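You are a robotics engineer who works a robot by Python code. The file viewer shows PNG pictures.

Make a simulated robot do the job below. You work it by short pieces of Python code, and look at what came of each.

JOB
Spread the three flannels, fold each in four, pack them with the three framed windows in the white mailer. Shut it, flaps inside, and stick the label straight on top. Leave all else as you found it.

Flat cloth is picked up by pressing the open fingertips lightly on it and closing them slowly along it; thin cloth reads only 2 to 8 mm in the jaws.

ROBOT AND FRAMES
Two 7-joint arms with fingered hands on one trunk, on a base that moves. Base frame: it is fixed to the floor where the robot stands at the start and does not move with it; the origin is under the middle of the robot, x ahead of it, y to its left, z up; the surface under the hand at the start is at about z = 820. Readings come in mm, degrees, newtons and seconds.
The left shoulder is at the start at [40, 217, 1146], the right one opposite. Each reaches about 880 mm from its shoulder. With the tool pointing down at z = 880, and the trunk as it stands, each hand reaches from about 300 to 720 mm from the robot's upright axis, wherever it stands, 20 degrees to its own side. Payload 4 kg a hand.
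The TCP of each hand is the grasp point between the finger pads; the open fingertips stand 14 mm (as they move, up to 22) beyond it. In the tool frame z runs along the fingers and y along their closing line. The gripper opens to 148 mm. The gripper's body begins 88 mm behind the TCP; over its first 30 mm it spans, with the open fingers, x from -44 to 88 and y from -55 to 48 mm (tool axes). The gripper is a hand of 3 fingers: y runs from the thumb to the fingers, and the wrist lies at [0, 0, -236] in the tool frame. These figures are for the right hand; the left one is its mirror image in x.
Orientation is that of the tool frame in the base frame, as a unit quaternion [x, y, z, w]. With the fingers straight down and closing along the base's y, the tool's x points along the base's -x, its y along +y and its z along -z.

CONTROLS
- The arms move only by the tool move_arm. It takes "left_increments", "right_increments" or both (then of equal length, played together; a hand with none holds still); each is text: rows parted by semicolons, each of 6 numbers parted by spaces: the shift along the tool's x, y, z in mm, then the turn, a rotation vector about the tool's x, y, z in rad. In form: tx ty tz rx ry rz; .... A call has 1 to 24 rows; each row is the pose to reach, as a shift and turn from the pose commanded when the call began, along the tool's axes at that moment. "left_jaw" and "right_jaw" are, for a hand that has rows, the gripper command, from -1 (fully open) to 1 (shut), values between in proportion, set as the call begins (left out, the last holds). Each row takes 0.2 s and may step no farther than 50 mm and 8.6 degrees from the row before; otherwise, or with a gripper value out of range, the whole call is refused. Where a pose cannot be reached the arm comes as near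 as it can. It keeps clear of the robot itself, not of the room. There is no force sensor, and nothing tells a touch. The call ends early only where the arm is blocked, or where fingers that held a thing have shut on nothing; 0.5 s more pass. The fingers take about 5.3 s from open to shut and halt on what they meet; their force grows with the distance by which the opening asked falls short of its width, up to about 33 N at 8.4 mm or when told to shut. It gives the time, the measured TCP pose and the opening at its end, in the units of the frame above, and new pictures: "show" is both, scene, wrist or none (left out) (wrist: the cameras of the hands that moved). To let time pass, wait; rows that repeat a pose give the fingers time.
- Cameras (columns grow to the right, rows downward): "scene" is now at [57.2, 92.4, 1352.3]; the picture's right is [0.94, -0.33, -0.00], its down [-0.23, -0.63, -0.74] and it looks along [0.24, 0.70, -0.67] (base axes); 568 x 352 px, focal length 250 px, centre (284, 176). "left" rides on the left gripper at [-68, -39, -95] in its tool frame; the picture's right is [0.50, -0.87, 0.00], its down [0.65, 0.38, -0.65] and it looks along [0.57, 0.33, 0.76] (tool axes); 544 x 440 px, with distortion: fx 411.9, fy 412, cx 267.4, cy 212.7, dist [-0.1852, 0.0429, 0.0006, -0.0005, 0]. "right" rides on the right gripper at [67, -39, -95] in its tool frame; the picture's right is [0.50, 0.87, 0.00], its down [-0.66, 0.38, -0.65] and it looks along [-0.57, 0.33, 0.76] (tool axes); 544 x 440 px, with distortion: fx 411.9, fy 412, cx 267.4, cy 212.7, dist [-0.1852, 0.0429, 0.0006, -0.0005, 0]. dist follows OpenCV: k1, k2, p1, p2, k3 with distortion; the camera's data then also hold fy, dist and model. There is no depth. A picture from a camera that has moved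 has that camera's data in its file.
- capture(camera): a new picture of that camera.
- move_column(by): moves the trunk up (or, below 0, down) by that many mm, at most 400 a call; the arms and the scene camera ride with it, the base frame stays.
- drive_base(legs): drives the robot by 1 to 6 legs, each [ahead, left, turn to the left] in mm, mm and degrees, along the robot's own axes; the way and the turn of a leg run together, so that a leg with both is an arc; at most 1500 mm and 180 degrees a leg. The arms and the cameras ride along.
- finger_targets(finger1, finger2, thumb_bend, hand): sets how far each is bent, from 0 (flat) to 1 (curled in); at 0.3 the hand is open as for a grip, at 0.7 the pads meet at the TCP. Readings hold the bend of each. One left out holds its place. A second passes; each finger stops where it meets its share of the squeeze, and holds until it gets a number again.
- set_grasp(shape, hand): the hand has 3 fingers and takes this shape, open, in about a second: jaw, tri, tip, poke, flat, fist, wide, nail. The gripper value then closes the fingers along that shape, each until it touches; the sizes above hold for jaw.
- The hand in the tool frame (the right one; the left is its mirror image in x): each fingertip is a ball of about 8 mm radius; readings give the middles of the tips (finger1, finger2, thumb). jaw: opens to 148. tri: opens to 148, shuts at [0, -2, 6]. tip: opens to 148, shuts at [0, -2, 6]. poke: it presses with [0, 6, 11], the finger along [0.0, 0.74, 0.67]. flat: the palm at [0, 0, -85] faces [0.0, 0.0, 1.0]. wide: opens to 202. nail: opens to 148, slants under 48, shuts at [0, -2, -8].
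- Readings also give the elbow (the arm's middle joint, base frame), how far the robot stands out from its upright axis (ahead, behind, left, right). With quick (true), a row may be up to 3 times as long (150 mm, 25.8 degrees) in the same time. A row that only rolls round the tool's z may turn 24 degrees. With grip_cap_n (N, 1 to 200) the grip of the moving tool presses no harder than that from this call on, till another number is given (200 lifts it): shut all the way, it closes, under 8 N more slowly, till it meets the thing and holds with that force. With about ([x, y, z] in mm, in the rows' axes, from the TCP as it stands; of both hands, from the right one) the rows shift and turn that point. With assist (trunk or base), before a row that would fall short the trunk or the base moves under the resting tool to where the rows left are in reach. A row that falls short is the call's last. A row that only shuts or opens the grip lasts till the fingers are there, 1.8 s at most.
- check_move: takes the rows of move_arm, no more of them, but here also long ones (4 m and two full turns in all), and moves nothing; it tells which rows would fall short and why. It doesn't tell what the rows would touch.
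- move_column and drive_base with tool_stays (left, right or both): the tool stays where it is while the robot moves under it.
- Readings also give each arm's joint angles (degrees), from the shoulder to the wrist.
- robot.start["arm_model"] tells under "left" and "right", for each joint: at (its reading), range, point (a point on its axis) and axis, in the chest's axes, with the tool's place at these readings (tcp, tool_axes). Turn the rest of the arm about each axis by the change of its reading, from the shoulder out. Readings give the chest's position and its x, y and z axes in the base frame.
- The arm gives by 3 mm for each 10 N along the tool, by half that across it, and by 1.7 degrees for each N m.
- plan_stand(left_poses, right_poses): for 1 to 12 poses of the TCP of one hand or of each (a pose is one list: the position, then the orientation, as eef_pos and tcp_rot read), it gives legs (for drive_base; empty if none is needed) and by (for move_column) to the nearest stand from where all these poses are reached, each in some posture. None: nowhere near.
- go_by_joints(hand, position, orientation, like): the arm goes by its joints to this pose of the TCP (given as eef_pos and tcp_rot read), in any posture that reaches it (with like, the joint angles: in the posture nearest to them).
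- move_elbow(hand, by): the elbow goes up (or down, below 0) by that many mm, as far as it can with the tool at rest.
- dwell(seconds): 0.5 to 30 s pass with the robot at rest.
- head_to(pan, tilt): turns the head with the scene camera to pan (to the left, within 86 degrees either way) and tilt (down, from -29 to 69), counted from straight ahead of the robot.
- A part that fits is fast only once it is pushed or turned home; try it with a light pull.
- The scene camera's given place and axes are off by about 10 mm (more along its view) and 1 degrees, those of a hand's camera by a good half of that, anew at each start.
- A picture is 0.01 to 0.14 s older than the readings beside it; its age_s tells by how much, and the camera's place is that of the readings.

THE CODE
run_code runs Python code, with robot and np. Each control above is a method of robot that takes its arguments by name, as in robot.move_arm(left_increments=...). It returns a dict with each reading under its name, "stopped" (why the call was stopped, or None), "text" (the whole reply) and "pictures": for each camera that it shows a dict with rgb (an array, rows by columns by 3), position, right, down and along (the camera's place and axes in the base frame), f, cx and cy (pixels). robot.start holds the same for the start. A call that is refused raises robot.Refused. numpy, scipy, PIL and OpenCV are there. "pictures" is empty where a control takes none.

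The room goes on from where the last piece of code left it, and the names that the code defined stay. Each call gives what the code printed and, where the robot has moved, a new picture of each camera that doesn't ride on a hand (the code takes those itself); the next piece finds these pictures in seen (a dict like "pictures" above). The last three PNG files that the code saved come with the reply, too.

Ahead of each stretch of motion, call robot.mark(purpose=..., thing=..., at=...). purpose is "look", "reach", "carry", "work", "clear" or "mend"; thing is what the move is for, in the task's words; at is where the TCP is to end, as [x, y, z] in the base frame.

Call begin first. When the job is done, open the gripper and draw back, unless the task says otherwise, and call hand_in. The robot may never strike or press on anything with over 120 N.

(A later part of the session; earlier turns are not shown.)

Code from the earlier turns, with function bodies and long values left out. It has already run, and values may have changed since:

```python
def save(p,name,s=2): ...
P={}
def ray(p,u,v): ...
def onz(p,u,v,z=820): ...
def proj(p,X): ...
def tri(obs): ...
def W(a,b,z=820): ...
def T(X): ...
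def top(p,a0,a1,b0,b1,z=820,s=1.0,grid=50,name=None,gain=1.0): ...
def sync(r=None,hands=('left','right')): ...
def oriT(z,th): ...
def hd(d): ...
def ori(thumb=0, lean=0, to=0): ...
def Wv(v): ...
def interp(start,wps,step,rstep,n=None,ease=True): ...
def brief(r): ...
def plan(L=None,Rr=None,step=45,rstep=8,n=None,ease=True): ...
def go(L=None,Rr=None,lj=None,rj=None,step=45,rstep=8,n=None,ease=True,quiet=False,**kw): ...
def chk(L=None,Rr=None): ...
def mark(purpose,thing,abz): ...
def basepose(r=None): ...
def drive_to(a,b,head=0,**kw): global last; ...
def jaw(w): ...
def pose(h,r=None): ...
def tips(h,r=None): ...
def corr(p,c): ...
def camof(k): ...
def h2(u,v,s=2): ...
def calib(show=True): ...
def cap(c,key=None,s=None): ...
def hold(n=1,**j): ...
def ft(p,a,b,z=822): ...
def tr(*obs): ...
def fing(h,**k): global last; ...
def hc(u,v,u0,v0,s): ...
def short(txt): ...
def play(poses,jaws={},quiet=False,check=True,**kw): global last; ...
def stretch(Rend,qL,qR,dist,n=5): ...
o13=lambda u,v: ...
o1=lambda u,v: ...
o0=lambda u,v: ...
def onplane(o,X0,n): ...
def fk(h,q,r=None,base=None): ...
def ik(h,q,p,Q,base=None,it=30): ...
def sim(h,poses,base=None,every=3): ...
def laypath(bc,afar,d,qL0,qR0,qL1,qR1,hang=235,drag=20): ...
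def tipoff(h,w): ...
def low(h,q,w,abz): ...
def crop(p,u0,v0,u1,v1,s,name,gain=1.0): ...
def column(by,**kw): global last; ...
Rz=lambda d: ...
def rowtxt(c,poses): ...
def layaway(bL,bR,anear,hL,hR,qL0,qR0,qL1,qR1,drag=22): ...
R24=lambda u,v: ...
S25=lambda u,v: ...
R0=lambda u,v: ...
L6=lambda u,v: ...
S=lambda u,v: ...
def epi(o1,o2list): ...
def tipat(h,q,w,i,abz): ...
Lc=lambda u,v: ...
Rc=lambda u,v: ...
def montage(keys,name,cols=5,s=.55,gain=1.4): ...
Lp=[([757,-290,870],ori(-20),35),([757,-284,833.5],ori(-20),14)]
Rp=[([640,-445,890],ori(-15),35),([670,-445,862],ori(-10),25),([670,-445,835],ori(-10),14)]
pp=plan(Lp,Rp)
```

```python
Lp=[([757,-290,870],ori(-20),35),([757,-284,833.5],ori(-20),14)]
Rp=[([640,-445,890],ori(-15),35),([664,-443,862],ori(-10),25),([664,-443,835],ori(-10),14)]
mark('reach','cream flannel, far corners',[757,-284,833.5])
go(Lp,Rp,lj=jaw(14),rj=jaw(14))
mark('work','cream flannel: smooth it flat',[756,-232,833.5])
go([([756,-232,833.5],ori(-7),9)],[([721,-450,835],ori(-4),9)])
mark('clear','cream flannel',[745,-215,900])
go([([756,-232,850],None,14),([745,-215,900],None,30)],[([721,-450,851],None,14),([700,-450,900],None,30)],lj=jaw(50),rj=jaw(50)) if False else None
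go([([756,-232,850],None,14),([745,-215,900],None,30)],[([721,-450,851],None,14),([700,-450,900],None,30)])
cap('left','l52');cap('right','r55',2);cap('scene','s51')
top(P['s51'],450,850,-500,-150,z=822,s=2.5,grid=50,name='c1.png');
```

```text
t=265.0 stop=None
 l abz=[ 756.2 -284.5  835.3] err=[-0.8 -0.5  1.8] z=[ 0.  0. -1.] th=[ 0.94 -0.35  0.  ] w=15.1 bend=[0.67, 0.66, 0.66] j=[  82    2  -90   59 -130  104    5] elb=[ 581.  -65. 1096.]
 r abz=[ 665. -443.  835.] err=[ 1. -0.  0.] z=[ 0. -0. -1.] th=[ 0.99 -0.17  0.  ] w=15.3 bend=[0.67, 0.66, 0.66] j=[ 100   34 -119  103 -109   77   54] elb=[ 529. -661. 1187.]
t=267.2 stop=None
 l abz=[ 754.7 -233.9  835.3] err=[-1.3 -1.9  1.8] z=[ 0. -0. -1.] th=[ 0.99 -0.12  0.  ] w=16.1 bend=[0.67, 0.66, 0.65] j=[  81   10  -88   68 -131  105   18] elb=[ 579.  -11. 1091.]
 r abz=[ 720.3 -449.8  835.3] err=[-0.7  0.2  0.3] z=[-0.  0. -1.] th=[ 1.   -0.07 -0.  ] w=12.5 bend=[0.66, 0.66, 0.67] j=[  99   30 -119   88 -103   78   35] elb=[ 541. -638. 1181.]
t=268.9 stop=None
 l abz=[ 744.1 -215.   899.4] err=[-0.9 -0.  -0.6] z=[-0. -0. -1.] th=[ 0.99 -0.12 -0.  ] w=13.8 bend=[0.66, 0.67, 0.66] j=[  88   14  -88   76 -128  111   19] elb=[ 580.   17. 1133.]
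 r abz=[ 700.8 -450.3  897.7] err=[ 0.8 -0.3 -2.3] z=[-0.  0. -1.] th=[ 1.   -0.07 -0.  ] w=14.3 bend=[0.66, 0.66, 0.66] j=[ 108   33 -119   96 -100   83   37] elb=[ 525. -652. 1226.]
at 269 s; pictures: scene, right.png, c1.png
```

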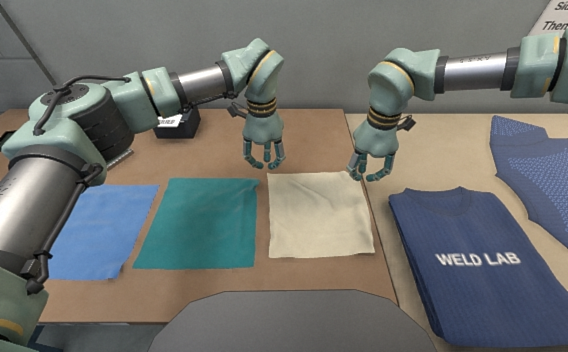

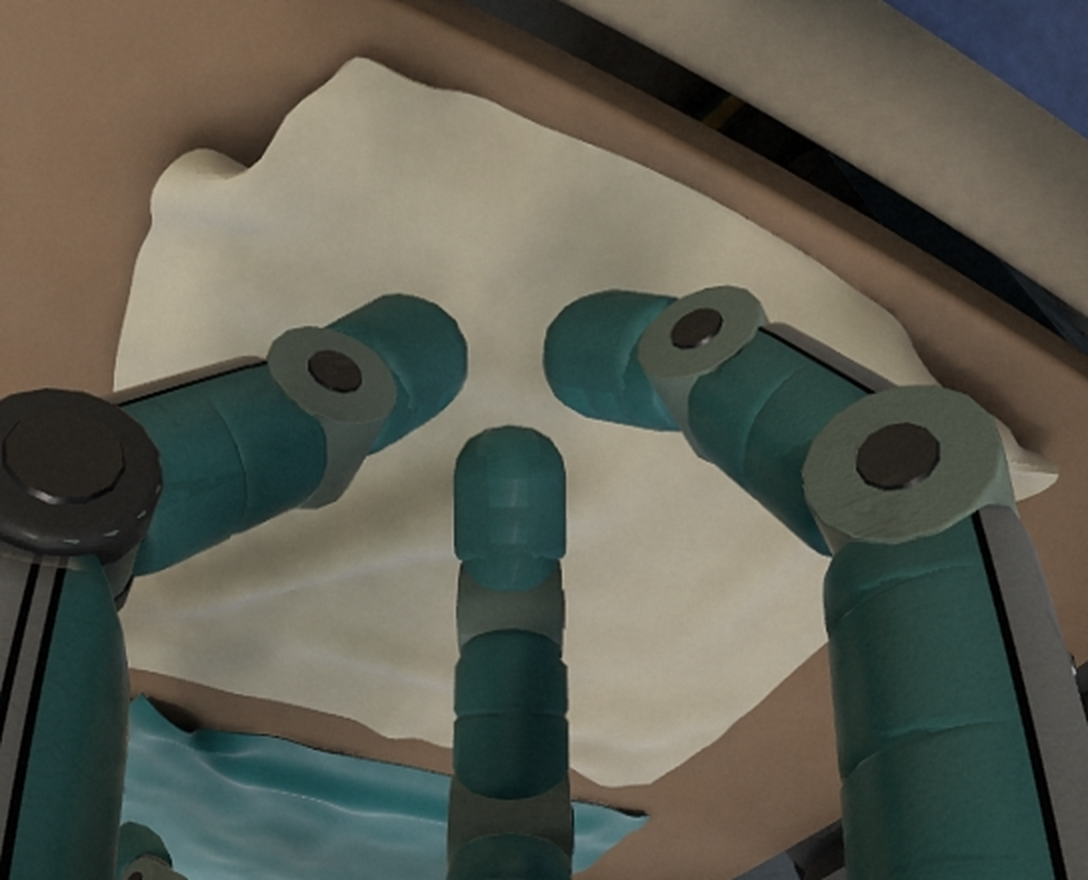

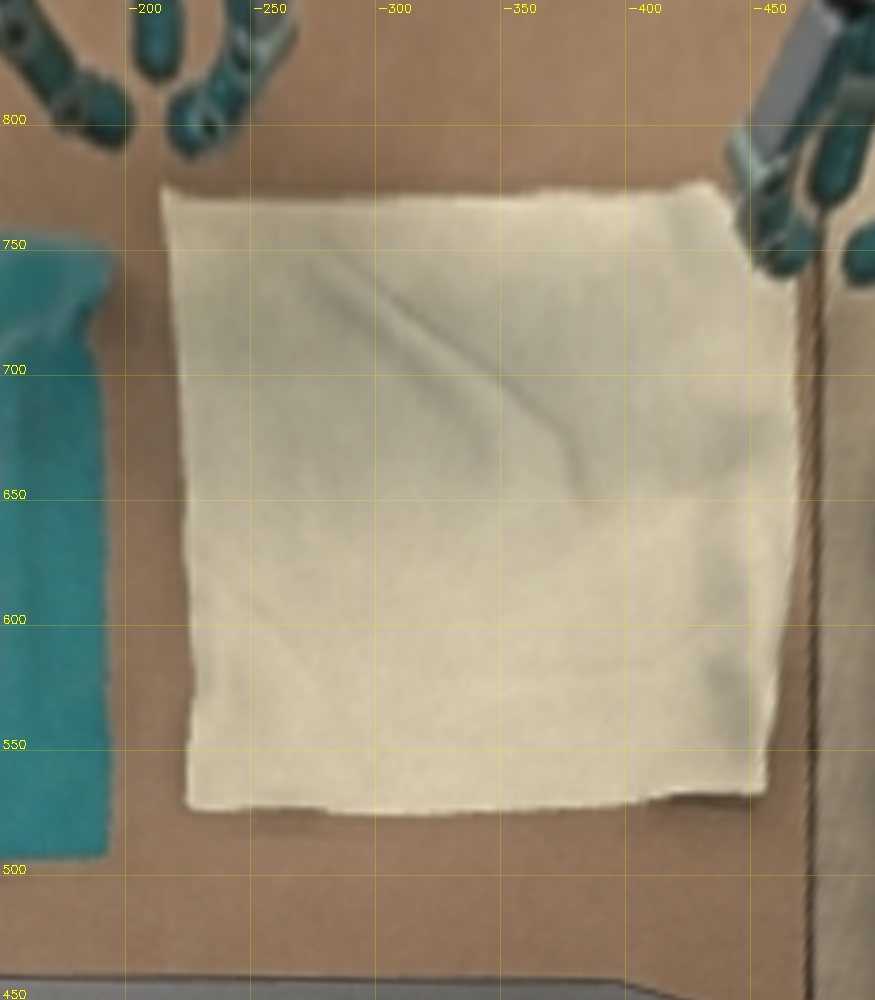

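```python
qL=ori(90,1.5,90); qR=ori(-90,1.5,-90)
pp=plan([([650.5,-222,862],qL)],[([648,-420,885],qR)])
sim('left',pp['left'],every=6);sim('right',pp['right'],every=6)
mark('reach','cream flannel, ends of its middle line',[650.5,-222,862])
play(pp,{'left':jaw(92),'right':jaw(92)})
print([T(x).round(1) for x in tips('left')],[T(x).round(1) for x in tips('right')])
cap('left','l53',2);cap('right','r56',2);cap('scene','s52')
top(P['l53'],500,800,-330,-170,z=822,s=3,grid=20,name='c1.png',gain=1.4);
```

```text
l 0 [ 741. -215.  899.] q [  88   14  -87   75 -129  111   22] e0 elb [ 581.   13. 1130.] wr [ 741. -216. 1134.]
l 6 [ 698. -218.  881.] q [  81   17  -81   88 -140  119   71] e0 elb [ 575.   29. 1093.] wr [ 696. -222. 1117.]
l 12 [ 654. -222.  863.] q [  73   17  -75   98 -152  130  117] e0 elb [ 565.   32. 1050.] wr [ 654. -228. 1099.]
l 13 [ 651. -222.  862.] q [  73   17  -74   98 -153  131  120] e0 elb [ 564.   32. 1046.] wr [ 651. -228. 1098.]
r 0 [ 698. -449.  899.] q [ 107   32 -119   95 -101   83   40] e0 elb [ 529. -653. 1224.] wr [ 698. -449. 1135.]
r 6 [ 674. -435.  892.] q [ 106   33 -116  101 -105   84   87] e0 elb [ 529. -655. 1216.] wr [ 673. -432. 1128.]
r 12 [ 650. -421.  886.] q [ 103   33 -113  107 -110   87  132] e0 elb [ 532. -655. 1204.] wr [ 650. -415. 1121.]
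r 13 [ 648. -420.  885.] q [ 103   33 -113  107 -110   88  135] e0 elb [ 533. -655. 1202.] wr [ 648. -414. 1121.]
t=272.7 stop=None
 l abz=[ 649.2 -222.   861.3] err=[-1.3 -0.  -0.7] z=[-0.    0.03 -1.  ] th=[-0.    1.    0.03] w=92.3 bend=[0.45, 0.45, 0.45] j=[  77   18  -80   99 -144  122  128] elb=[ 568.   40. 1070.]
 r abz=[ 648.7 -419.6  882.7] err=[ 0.7  0.4 -2.3] z=[-0.   -0.02 -1.  ] th=[ 0.   -1.    0.02] w=92.3 bend=[0.45, 0.45, 0.45] j=[ 102   34 -112  108 -111   88  135] elb=[ 529. -655. 1200.]
[array([ 602.2, -249.2,  854. ]), array([ 696.1, -247.9,  854.9]), array([ 648.5, -167.9,  856.5])] [array([ 600.8, -392.6,  875.3]), array([ 695.9, -393.2,  876.1]), array([ 648.8, -473.8,  878.2])]
at 273 s; pictures: scene, left.png, right.png, c1.png
```

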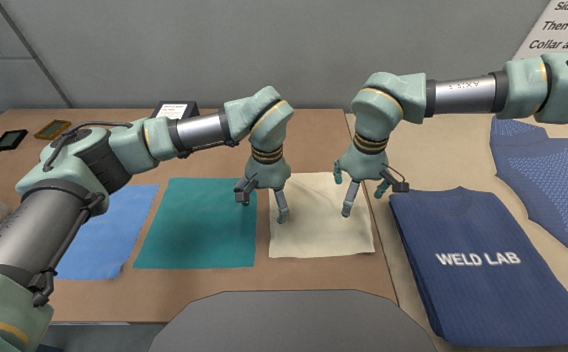

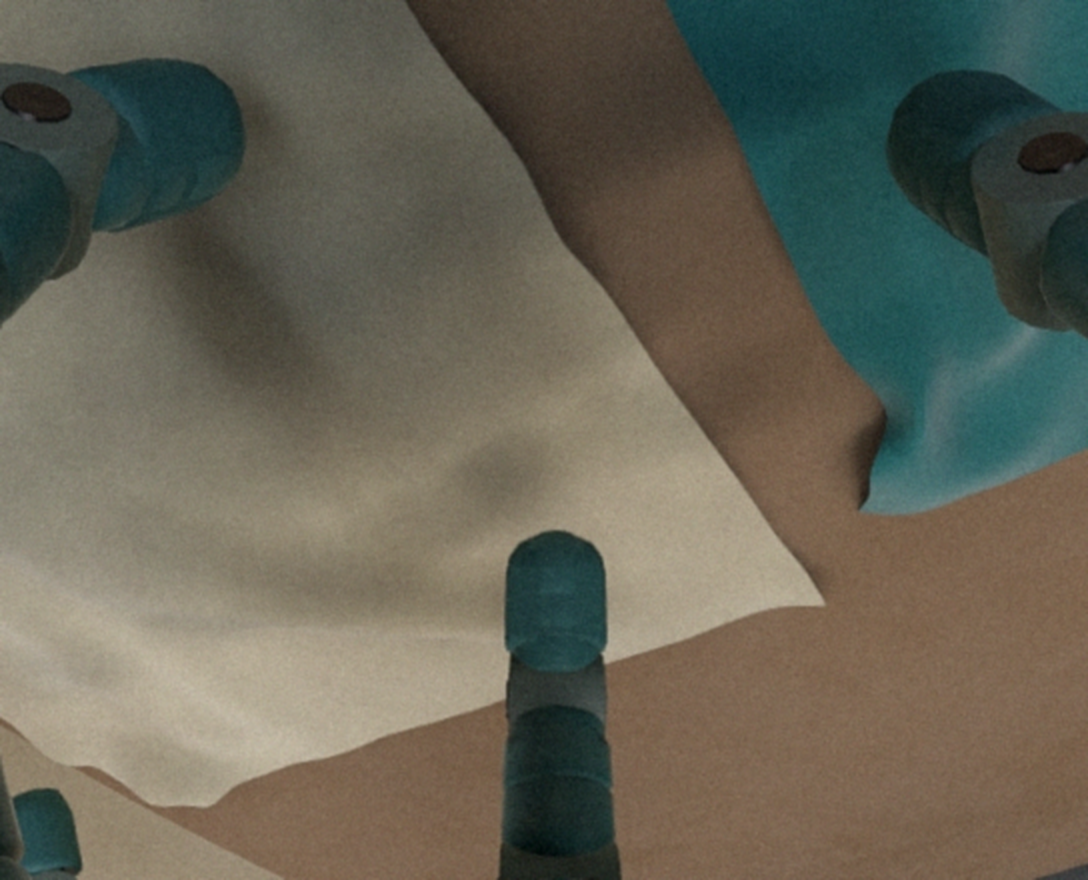

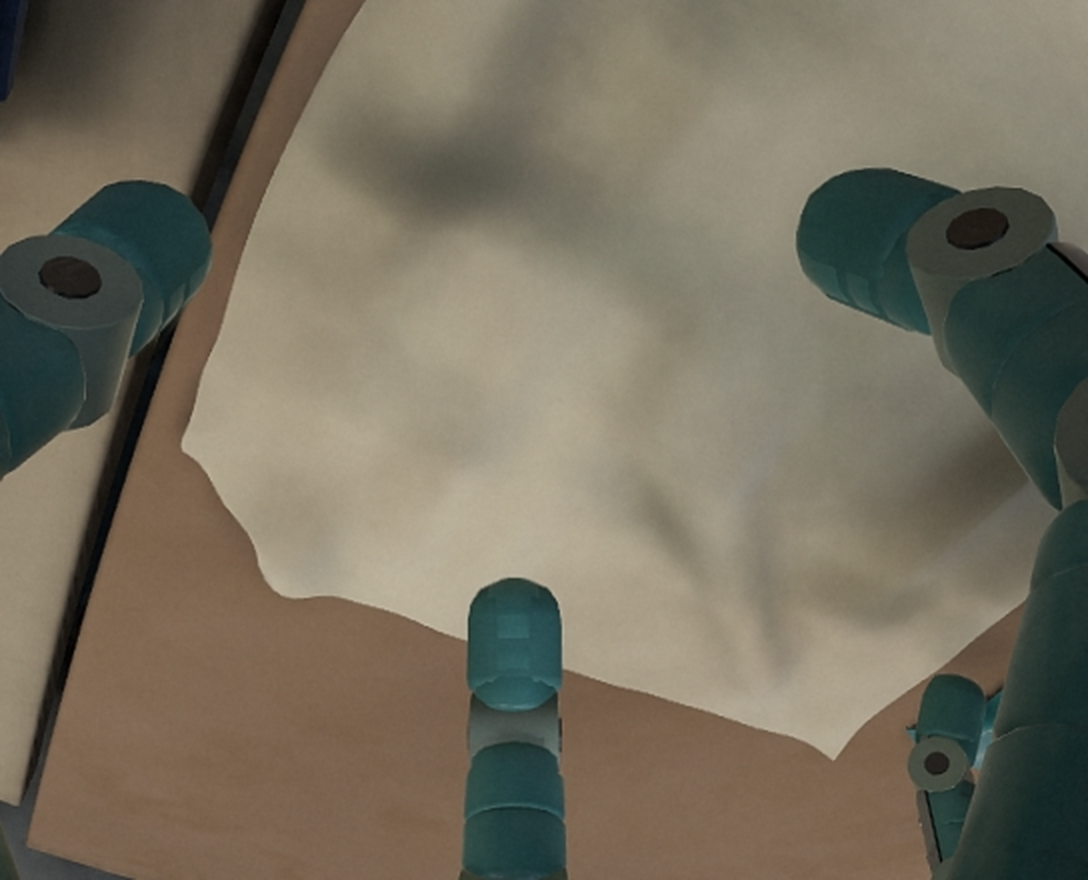

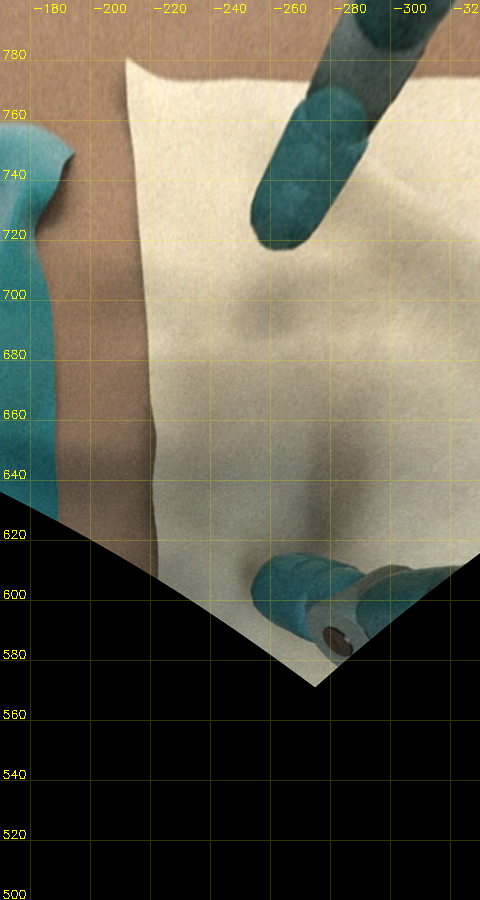

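```python
mark('reach','cream flannel, middle line',[651,-220,834.8])
go(L=[([651,-220,834.8],qL,12)])
print([T(x).round(1) for x in tips('left')])
mark('work','cream flannel: pinch the middle line',[651,-220,834.8])
fing('left',finger1=.76,finger2=.76)
print([T(x).round(1) for x in tips('left')])
cap('left','l54',2);cap('right','r57',2);cap('scene','s53')
top(P['s53'],450,850,-500,-150,z=822,s=2.5,grid=50,name='c1.png');
```

```text
t=273.8 stop=None
 l abz=[ 650.1 -219.8  836.2] err=[-0.9  0.2  1.4] z=[-0.    0.02 -1.  ] th=[-0.    1.    0.02] w=92.0 bend=[0.45, 0.45, 0.45] j=[  75   18  -81   98 -145  120  128] elb=[ 564.   42. 1053.]
 r abz=[ 648.9 -420.   883.3] err=[ 0.9  0.  -1.7] z=[-0.   -0.02 -1.  ] th=[ 0.   -1.    0.02] w=92.3 bend=[0.45, 0.45, 0.45] j=[ 102   34 -112  108 -111   88  135] elb=[ 528. -656. 1201.]
[array([ 603.1, -247. ,  828.9]), array([ 697. , -245.7,  830. ]), array([ 649.4, -165.7,  831.2])]
t=275.6 stop=None
 l abz=[ 649.9 -219.8  834.2] err=[-1.1  0.2 -0.6] z=[-0.    0.02 -1.  ] th=[0.   1.   0.02] w=42.1 bend=[0.7, 0.73, 0.45] j=[  74   18  -81   98 -145  120  128] elb=[ 563.   41. 1052.]
 r abz=[ 648.9 -420.   883.3] err=[ 0.9 -0.  -1.7] z=[-0.   -0.02 -1.  ] th=[ 0.   -1.    0.02] w=92.3 bend=[0.45, 0.45, 0.45] j=[ 102   34 -112  108 -111   88  135] elb=[ 528. -656. 1201.]
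[[-9.1, 2.5, 3.2], [4.7, -2.5, 0.8], [-0.7, -54.0, 6.2]]
[array([ 640.8, -222.2,  830.9]), array([ 654.6, -217.3,  833.5]), array([ 649.3, -165.7,  829.3])]
at 276 s; pictures: scene, left.png, right.png, c1.png
```

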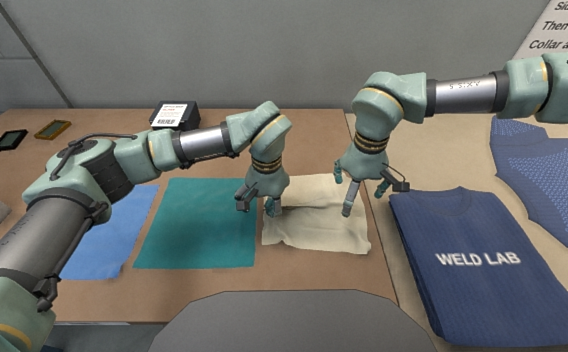

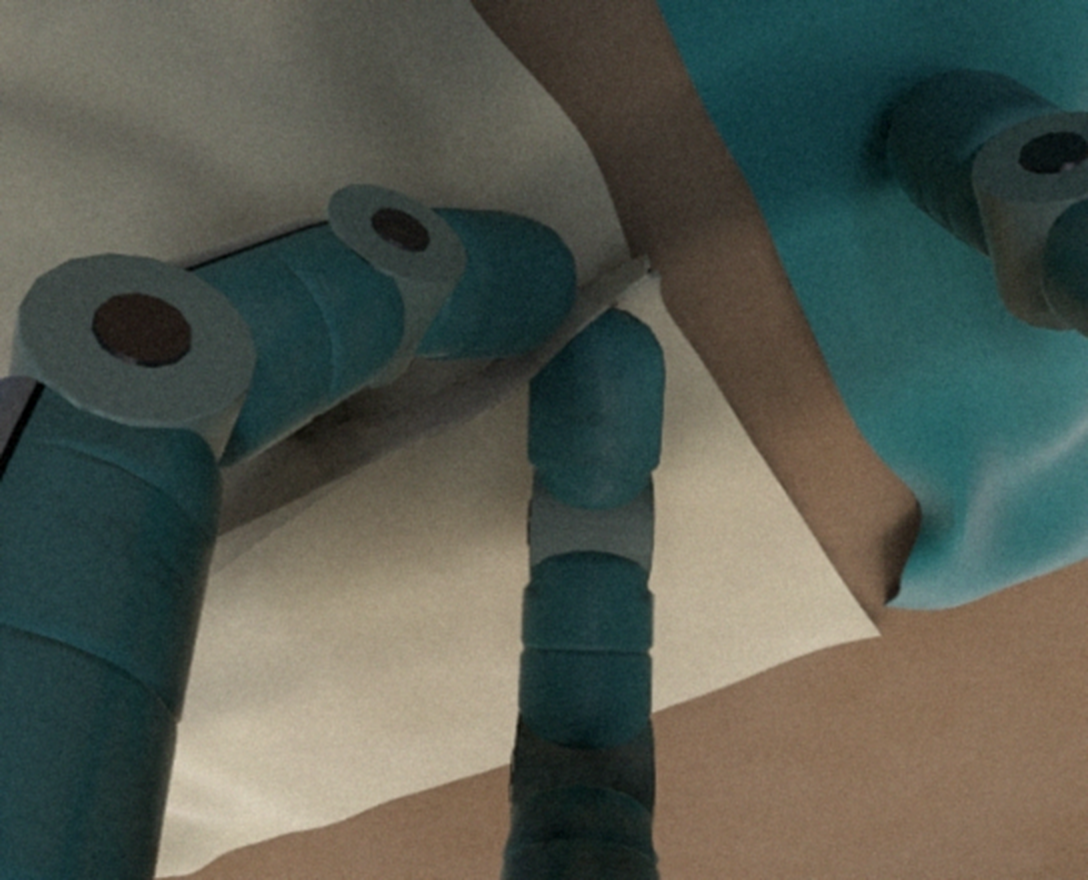

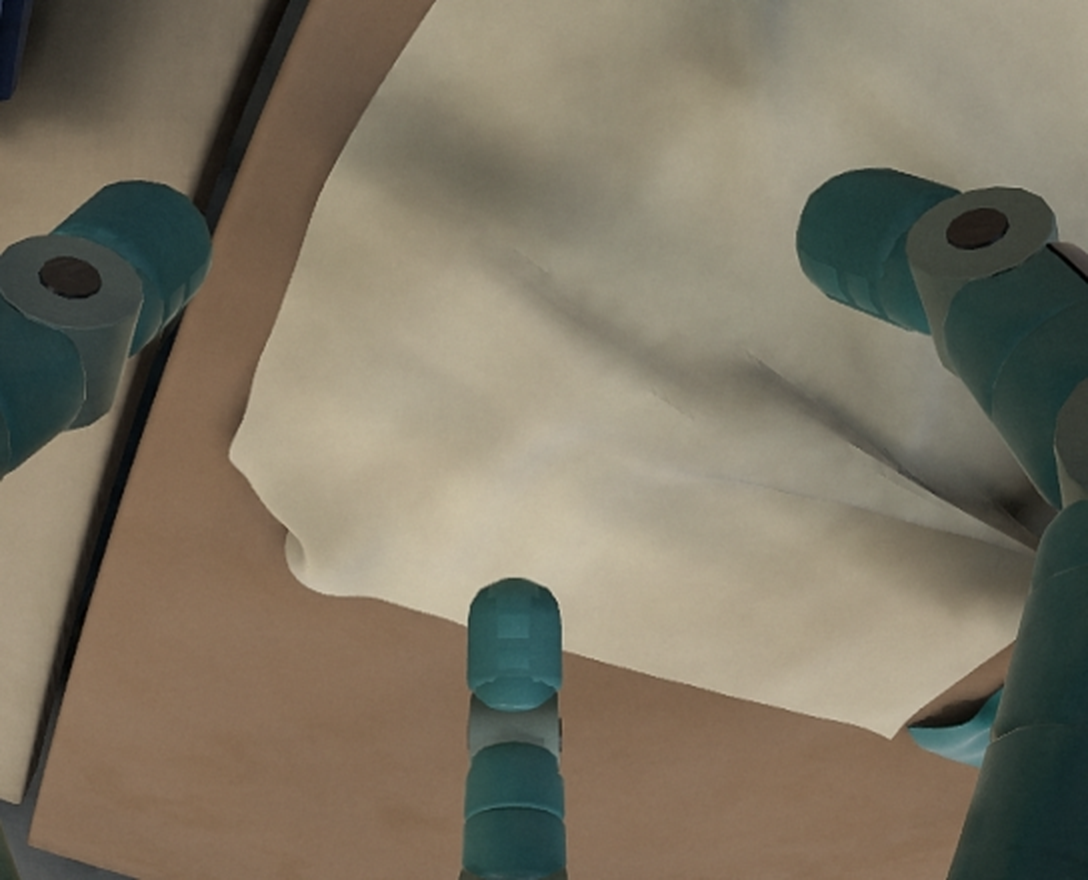

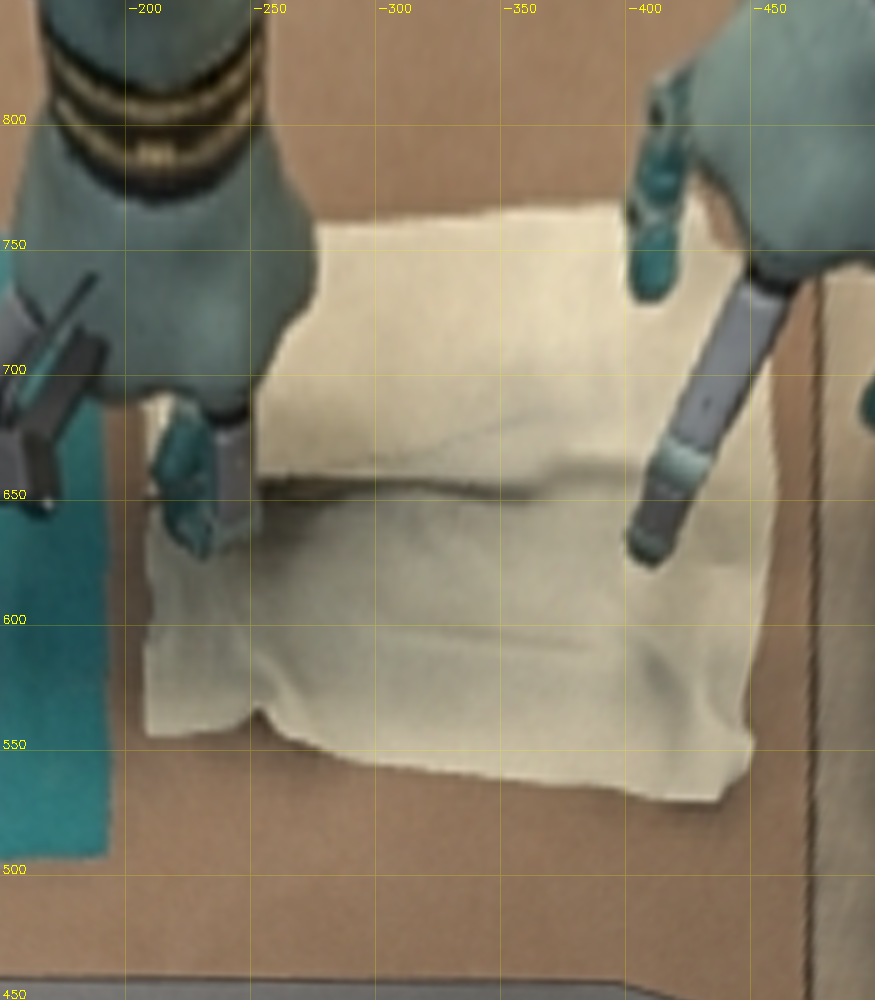

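```python
mark('reach','cream flannel, middle line',[650,-442,836.3])
go(Rr=[([650,-442,855],qR,20),([650,-442,836.3],qR,12)])
print([T(x).round(1) for x in tips('right')])
mark('work','cream flannel: pinch the middle line',[650,-442,836.3])
fing('right',finger1=.76,finger2=.76)
print([T(x).round(1) for x in tips('right')])
cap('left','l55',2);cap('right','r58',2);cap('scene','s54')
top(P['s54'],450,850,-500,-150,z=822,s=2.5,grid=50,name='c1.png');
```

```text
t=276.9 stop=None
 l abz=[ 649.7 -220.4  834.3] err=[-1.3 -0.4 -0.5] z=[-0.    0.02 -1.  ] th=[0.   1.   0.02] w=42.1 bend=[0.7, 0.73, 0.45] j=[  75   18  -81   98 -145  120  128] elb=[ 563.   41. 1052.]
 r abz=[ 651.2 -442.5  835.8] err=[ 1.2 -0.5 -0.5] z=[-0.   -0.02 -1.  ] th=[ 0.   -1.    0.02] w=92.3 bend=[0.45, 0.45, 0.45] j=[  98   36 -115  107 -114   83  135] elb=[ 525. -668. 1175.]
[array([ 603.3, -415.5,  828.6]), array([ 696.6, -416.6,  829. ]), array([ 651.3, -496.7,  831.2])]
t=278.3 stop=None
 l abz=[ 649.9 -221.   834.7] err=[-1.1 -1.  -0.1] z=[-0.    0.02 -1.  ] th=[0.   1.   0.02] w=42.1 bend=[0.7, 0.73, 0.45] j=[  75   18  -81   98 -145  120  128] elb=[ 564.   40. 1052.]
 r abz=[ 651.  -442.6  834.5] err=[ 1.  -0.6 -1.8] z=[-0.   -0.02 -1.  ] th=[ 0.   -1.    0.02] w=43.9 bend=[0.7, 0.72, 0.45] j=[  98   36 -115  107 -114   83  135] elb=[ 526. -667. 1174.]
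[[10.2, 4.5, 4.6], [-6.1, 1.5, 1.8], [0.1, -54.1, 5.7]]
[array([ 640.7, -438.3,  829.8]), array([ 657. , -441.2,  832.7]), array([ 651. , -496.9,  830. ])]
at 278 s; pictures: scene, left.png, right.png, c1.png
```

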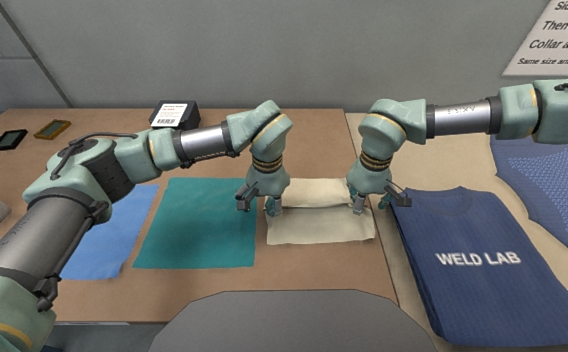

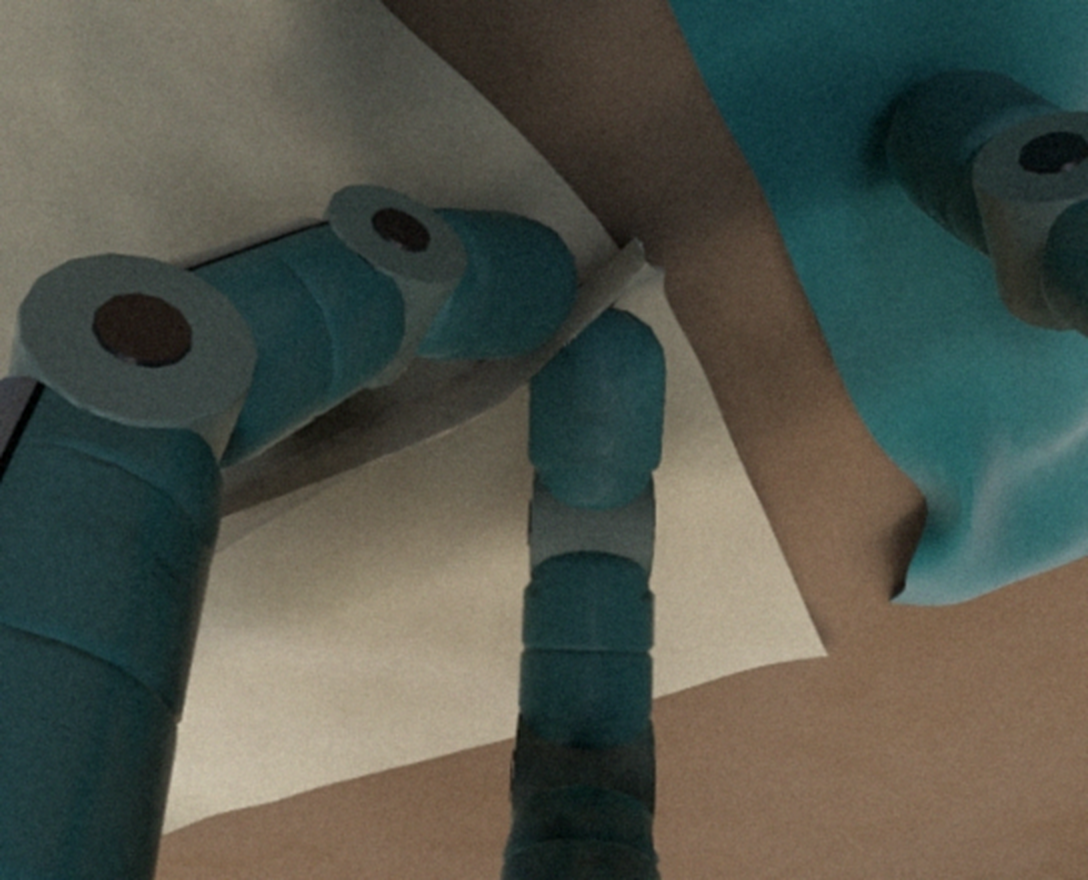

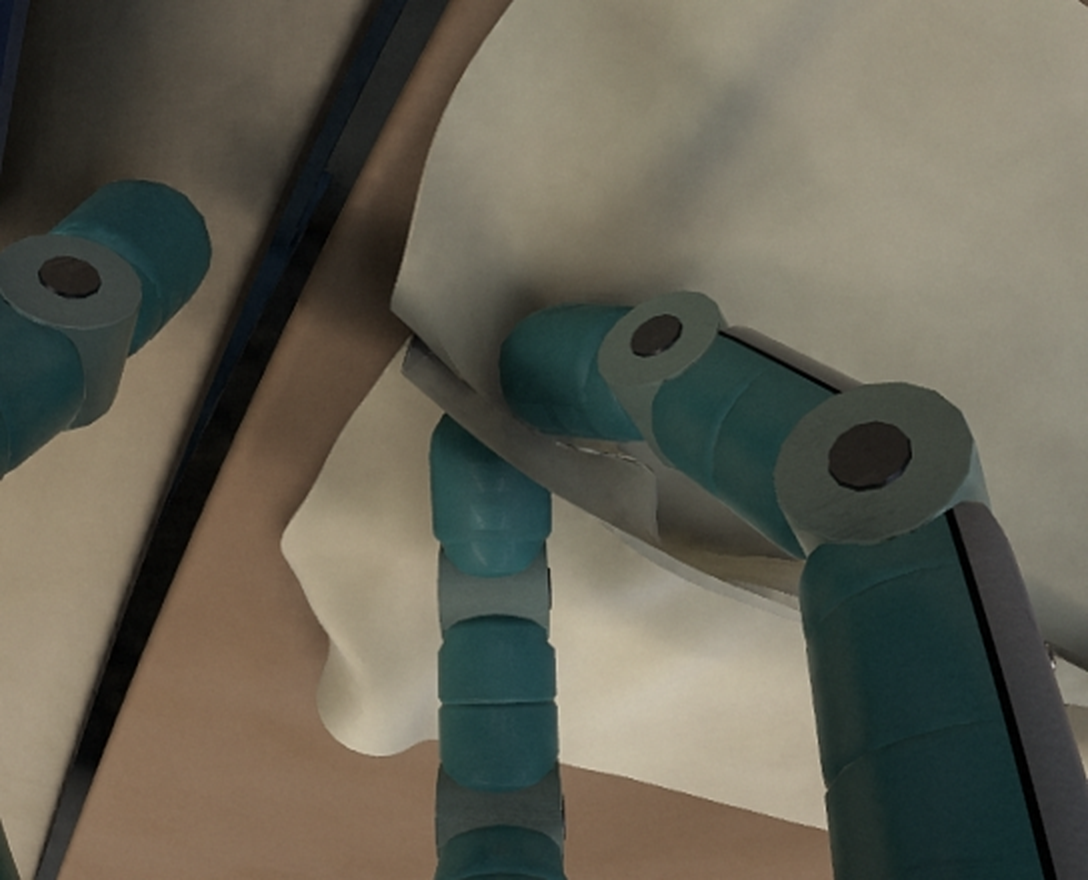

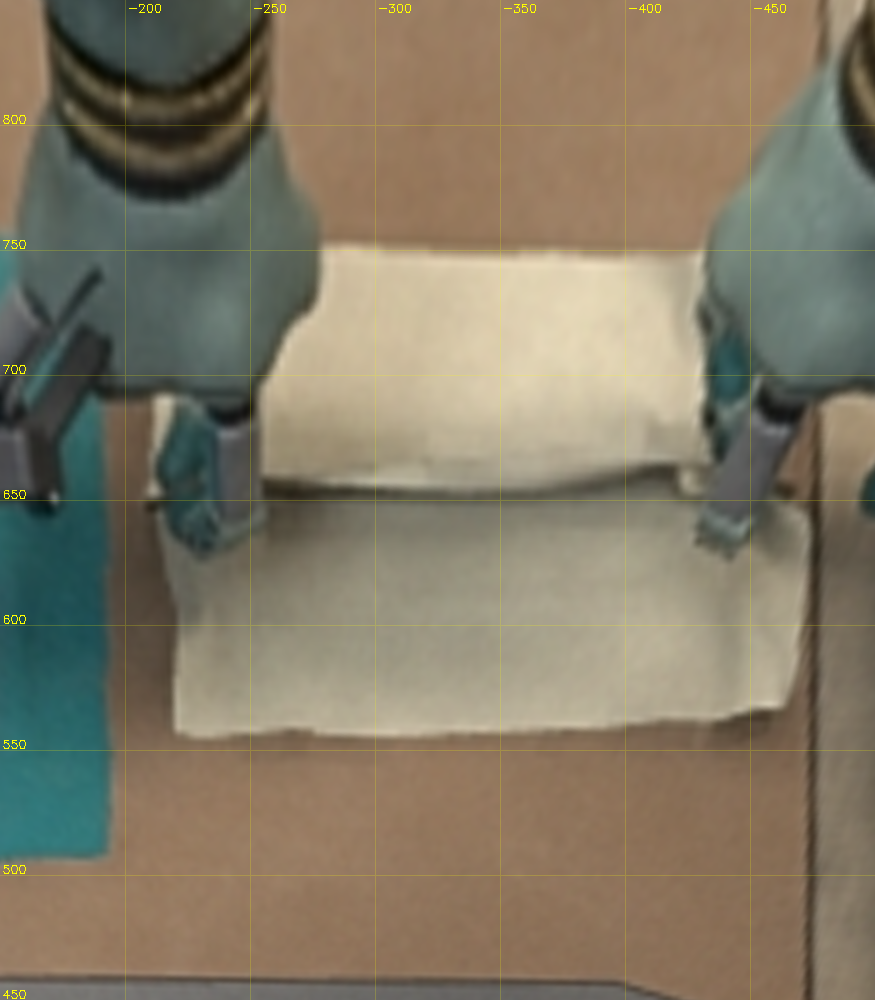

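```python
mark('work','cream flannel: fold in half',[530,-221,950])
Lp=[([650,-221,850],None,12),([610,-221,915],None,28),([530,-221,950],ori(90),28)]
Rp=[([649,-442,851],None,12),([609,-442,916],None,28),([529,-442,951],ori(-90),28)]
go(Lp,Rp)
cap('left','l56',2);cap('right','r59',2);cap('scene','s55',2)
```

```text
t=280.8 stop=None
 l abz=[ 529.6 -222.   949.4] err=[-0.4 -1.  -0.6] z=[ 0.    0.01 -1.  ] th=[0.   1.   0.01] w=42.1 bend=[0.7, 0.73, 0.45] j=[  83   18  -72  125 -138  136  146] elb=[ 573.   41. 1107.]
 r abz=[ 530.4 -442.6  949.1] err=[ 1.4 -0.6 -1.9] z=[ 0.01 -0.   -1.  ] th=[ 0. -1.  0.] w=42.4 bend=[0.7, 0.72, 0.45] j=[ 113   44 -108  135 -108   93  149] elb=[ 478. -710. 1243.]
at 282 s; pictures: scene, left.png, right.png, scene.png
```

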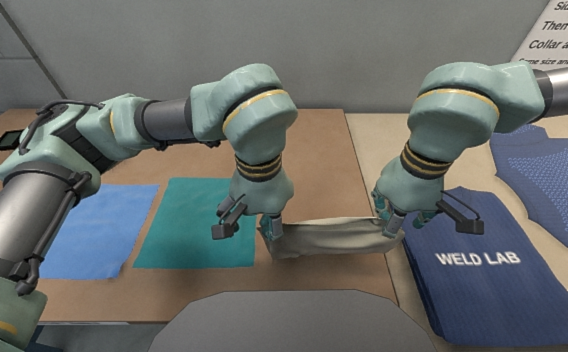

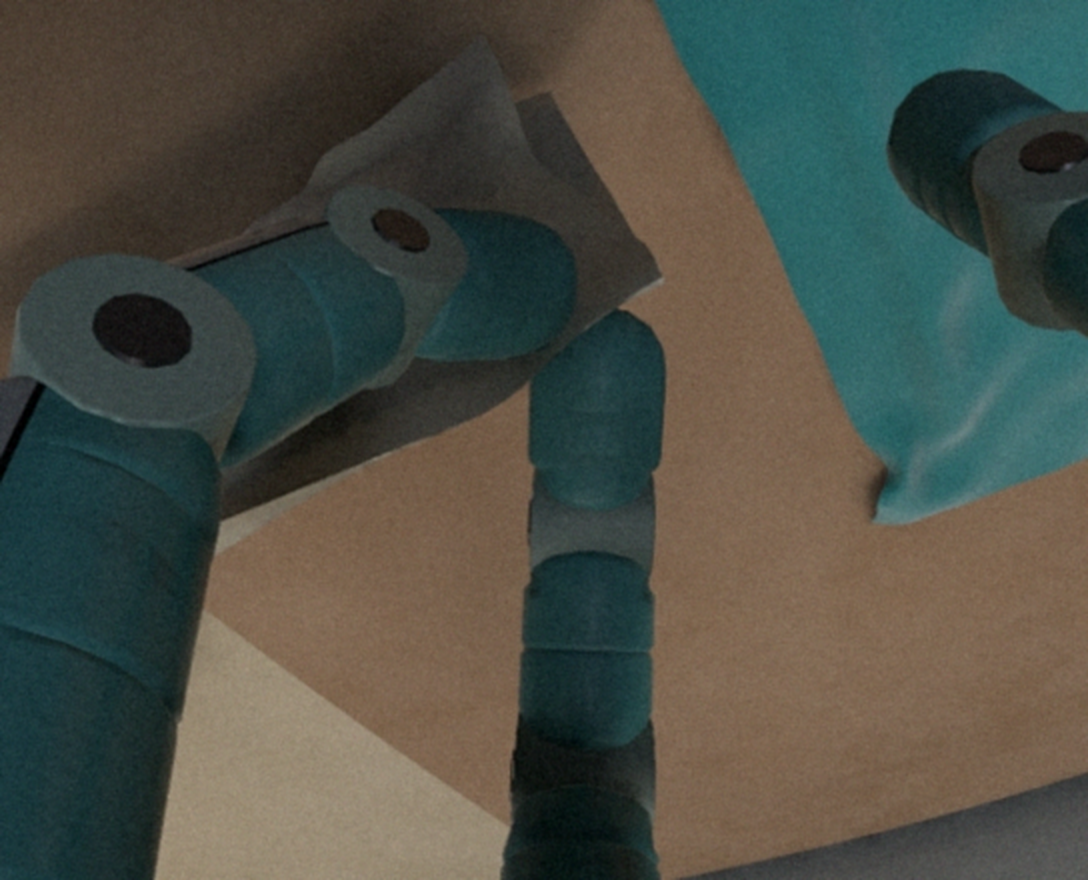

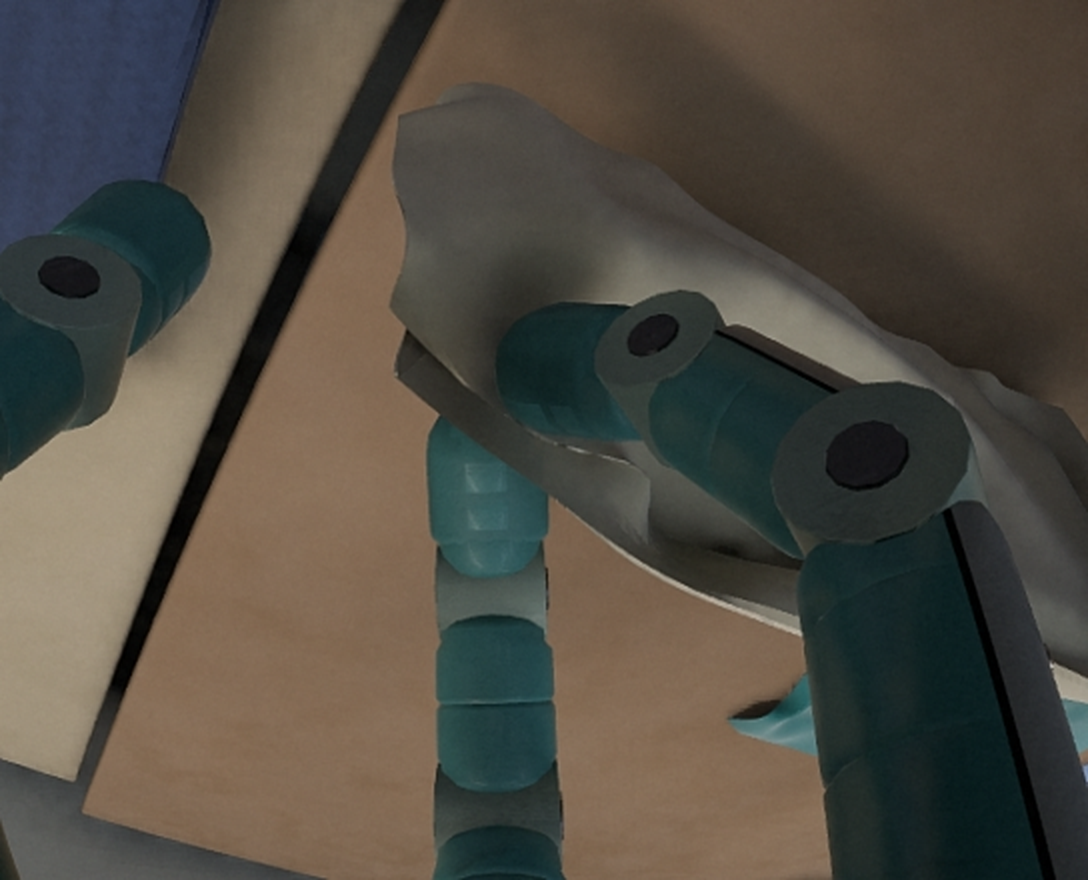

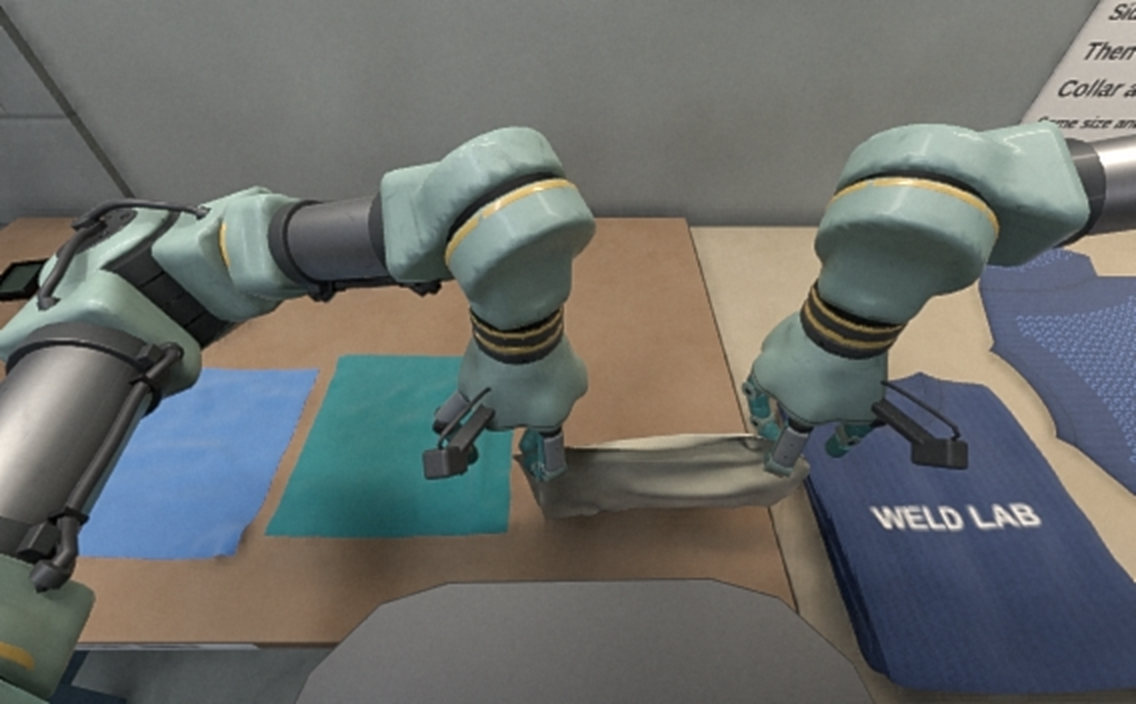

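```python
def lay1(bL,bR,a0,dzR=1.3):
    prof=[(3,936,0,14),(16,918,3,18),(48,893,10,24),(78,866,18,24),(110,847,25,16)]
    Lp=[([a0+x,bL,z],ori(90,l,180),v) for x,z,l,v in prof]; Rp=[([a0+x-1,bR,z+dzR],ori(-90,l,180),v) for x,z,l,v in prof]
    return Lp,Rp
Lp,Rp=lay1(-221,-442,530)
mark('work','cream flannel: fold in half',Lp[-1][0])
go(Lp,Rp)
cap('left','l57',2);cap('right','r60',2);cap('scene','s56')
top(P['s56'],450,850,-500,-150,z=822,s=2.5,grid=50,name='c1.png');
```

```text
t=284.3 stop=None
 l abz=[ 639.4 -221.4  846.8] err=[-0.6 -0.4 -0.2] z=[-0.42  0.   -0.91] th=[ 0.  1. -0.] w=42.1 bend=[0.71, 0.73, 0.45] j=[  78   13  -83   74 -126  128  108] elb=[ 574.    8. 1069.]
 r abz=[ 639.5 -441.8  846.8] err=[ 0.5  0.2 -1.5] z=[-0.42  0.   -0.91] th=[ 0.   -1.   -0.01] w=42.1 bend=[0.7, 0.72, 0.45] j=[  96   28 -116   83  -93  101  105] elb=[ 549. -625. 1166.]
at 284 s; pictures: scene, left.png, right.png, c1.png
```

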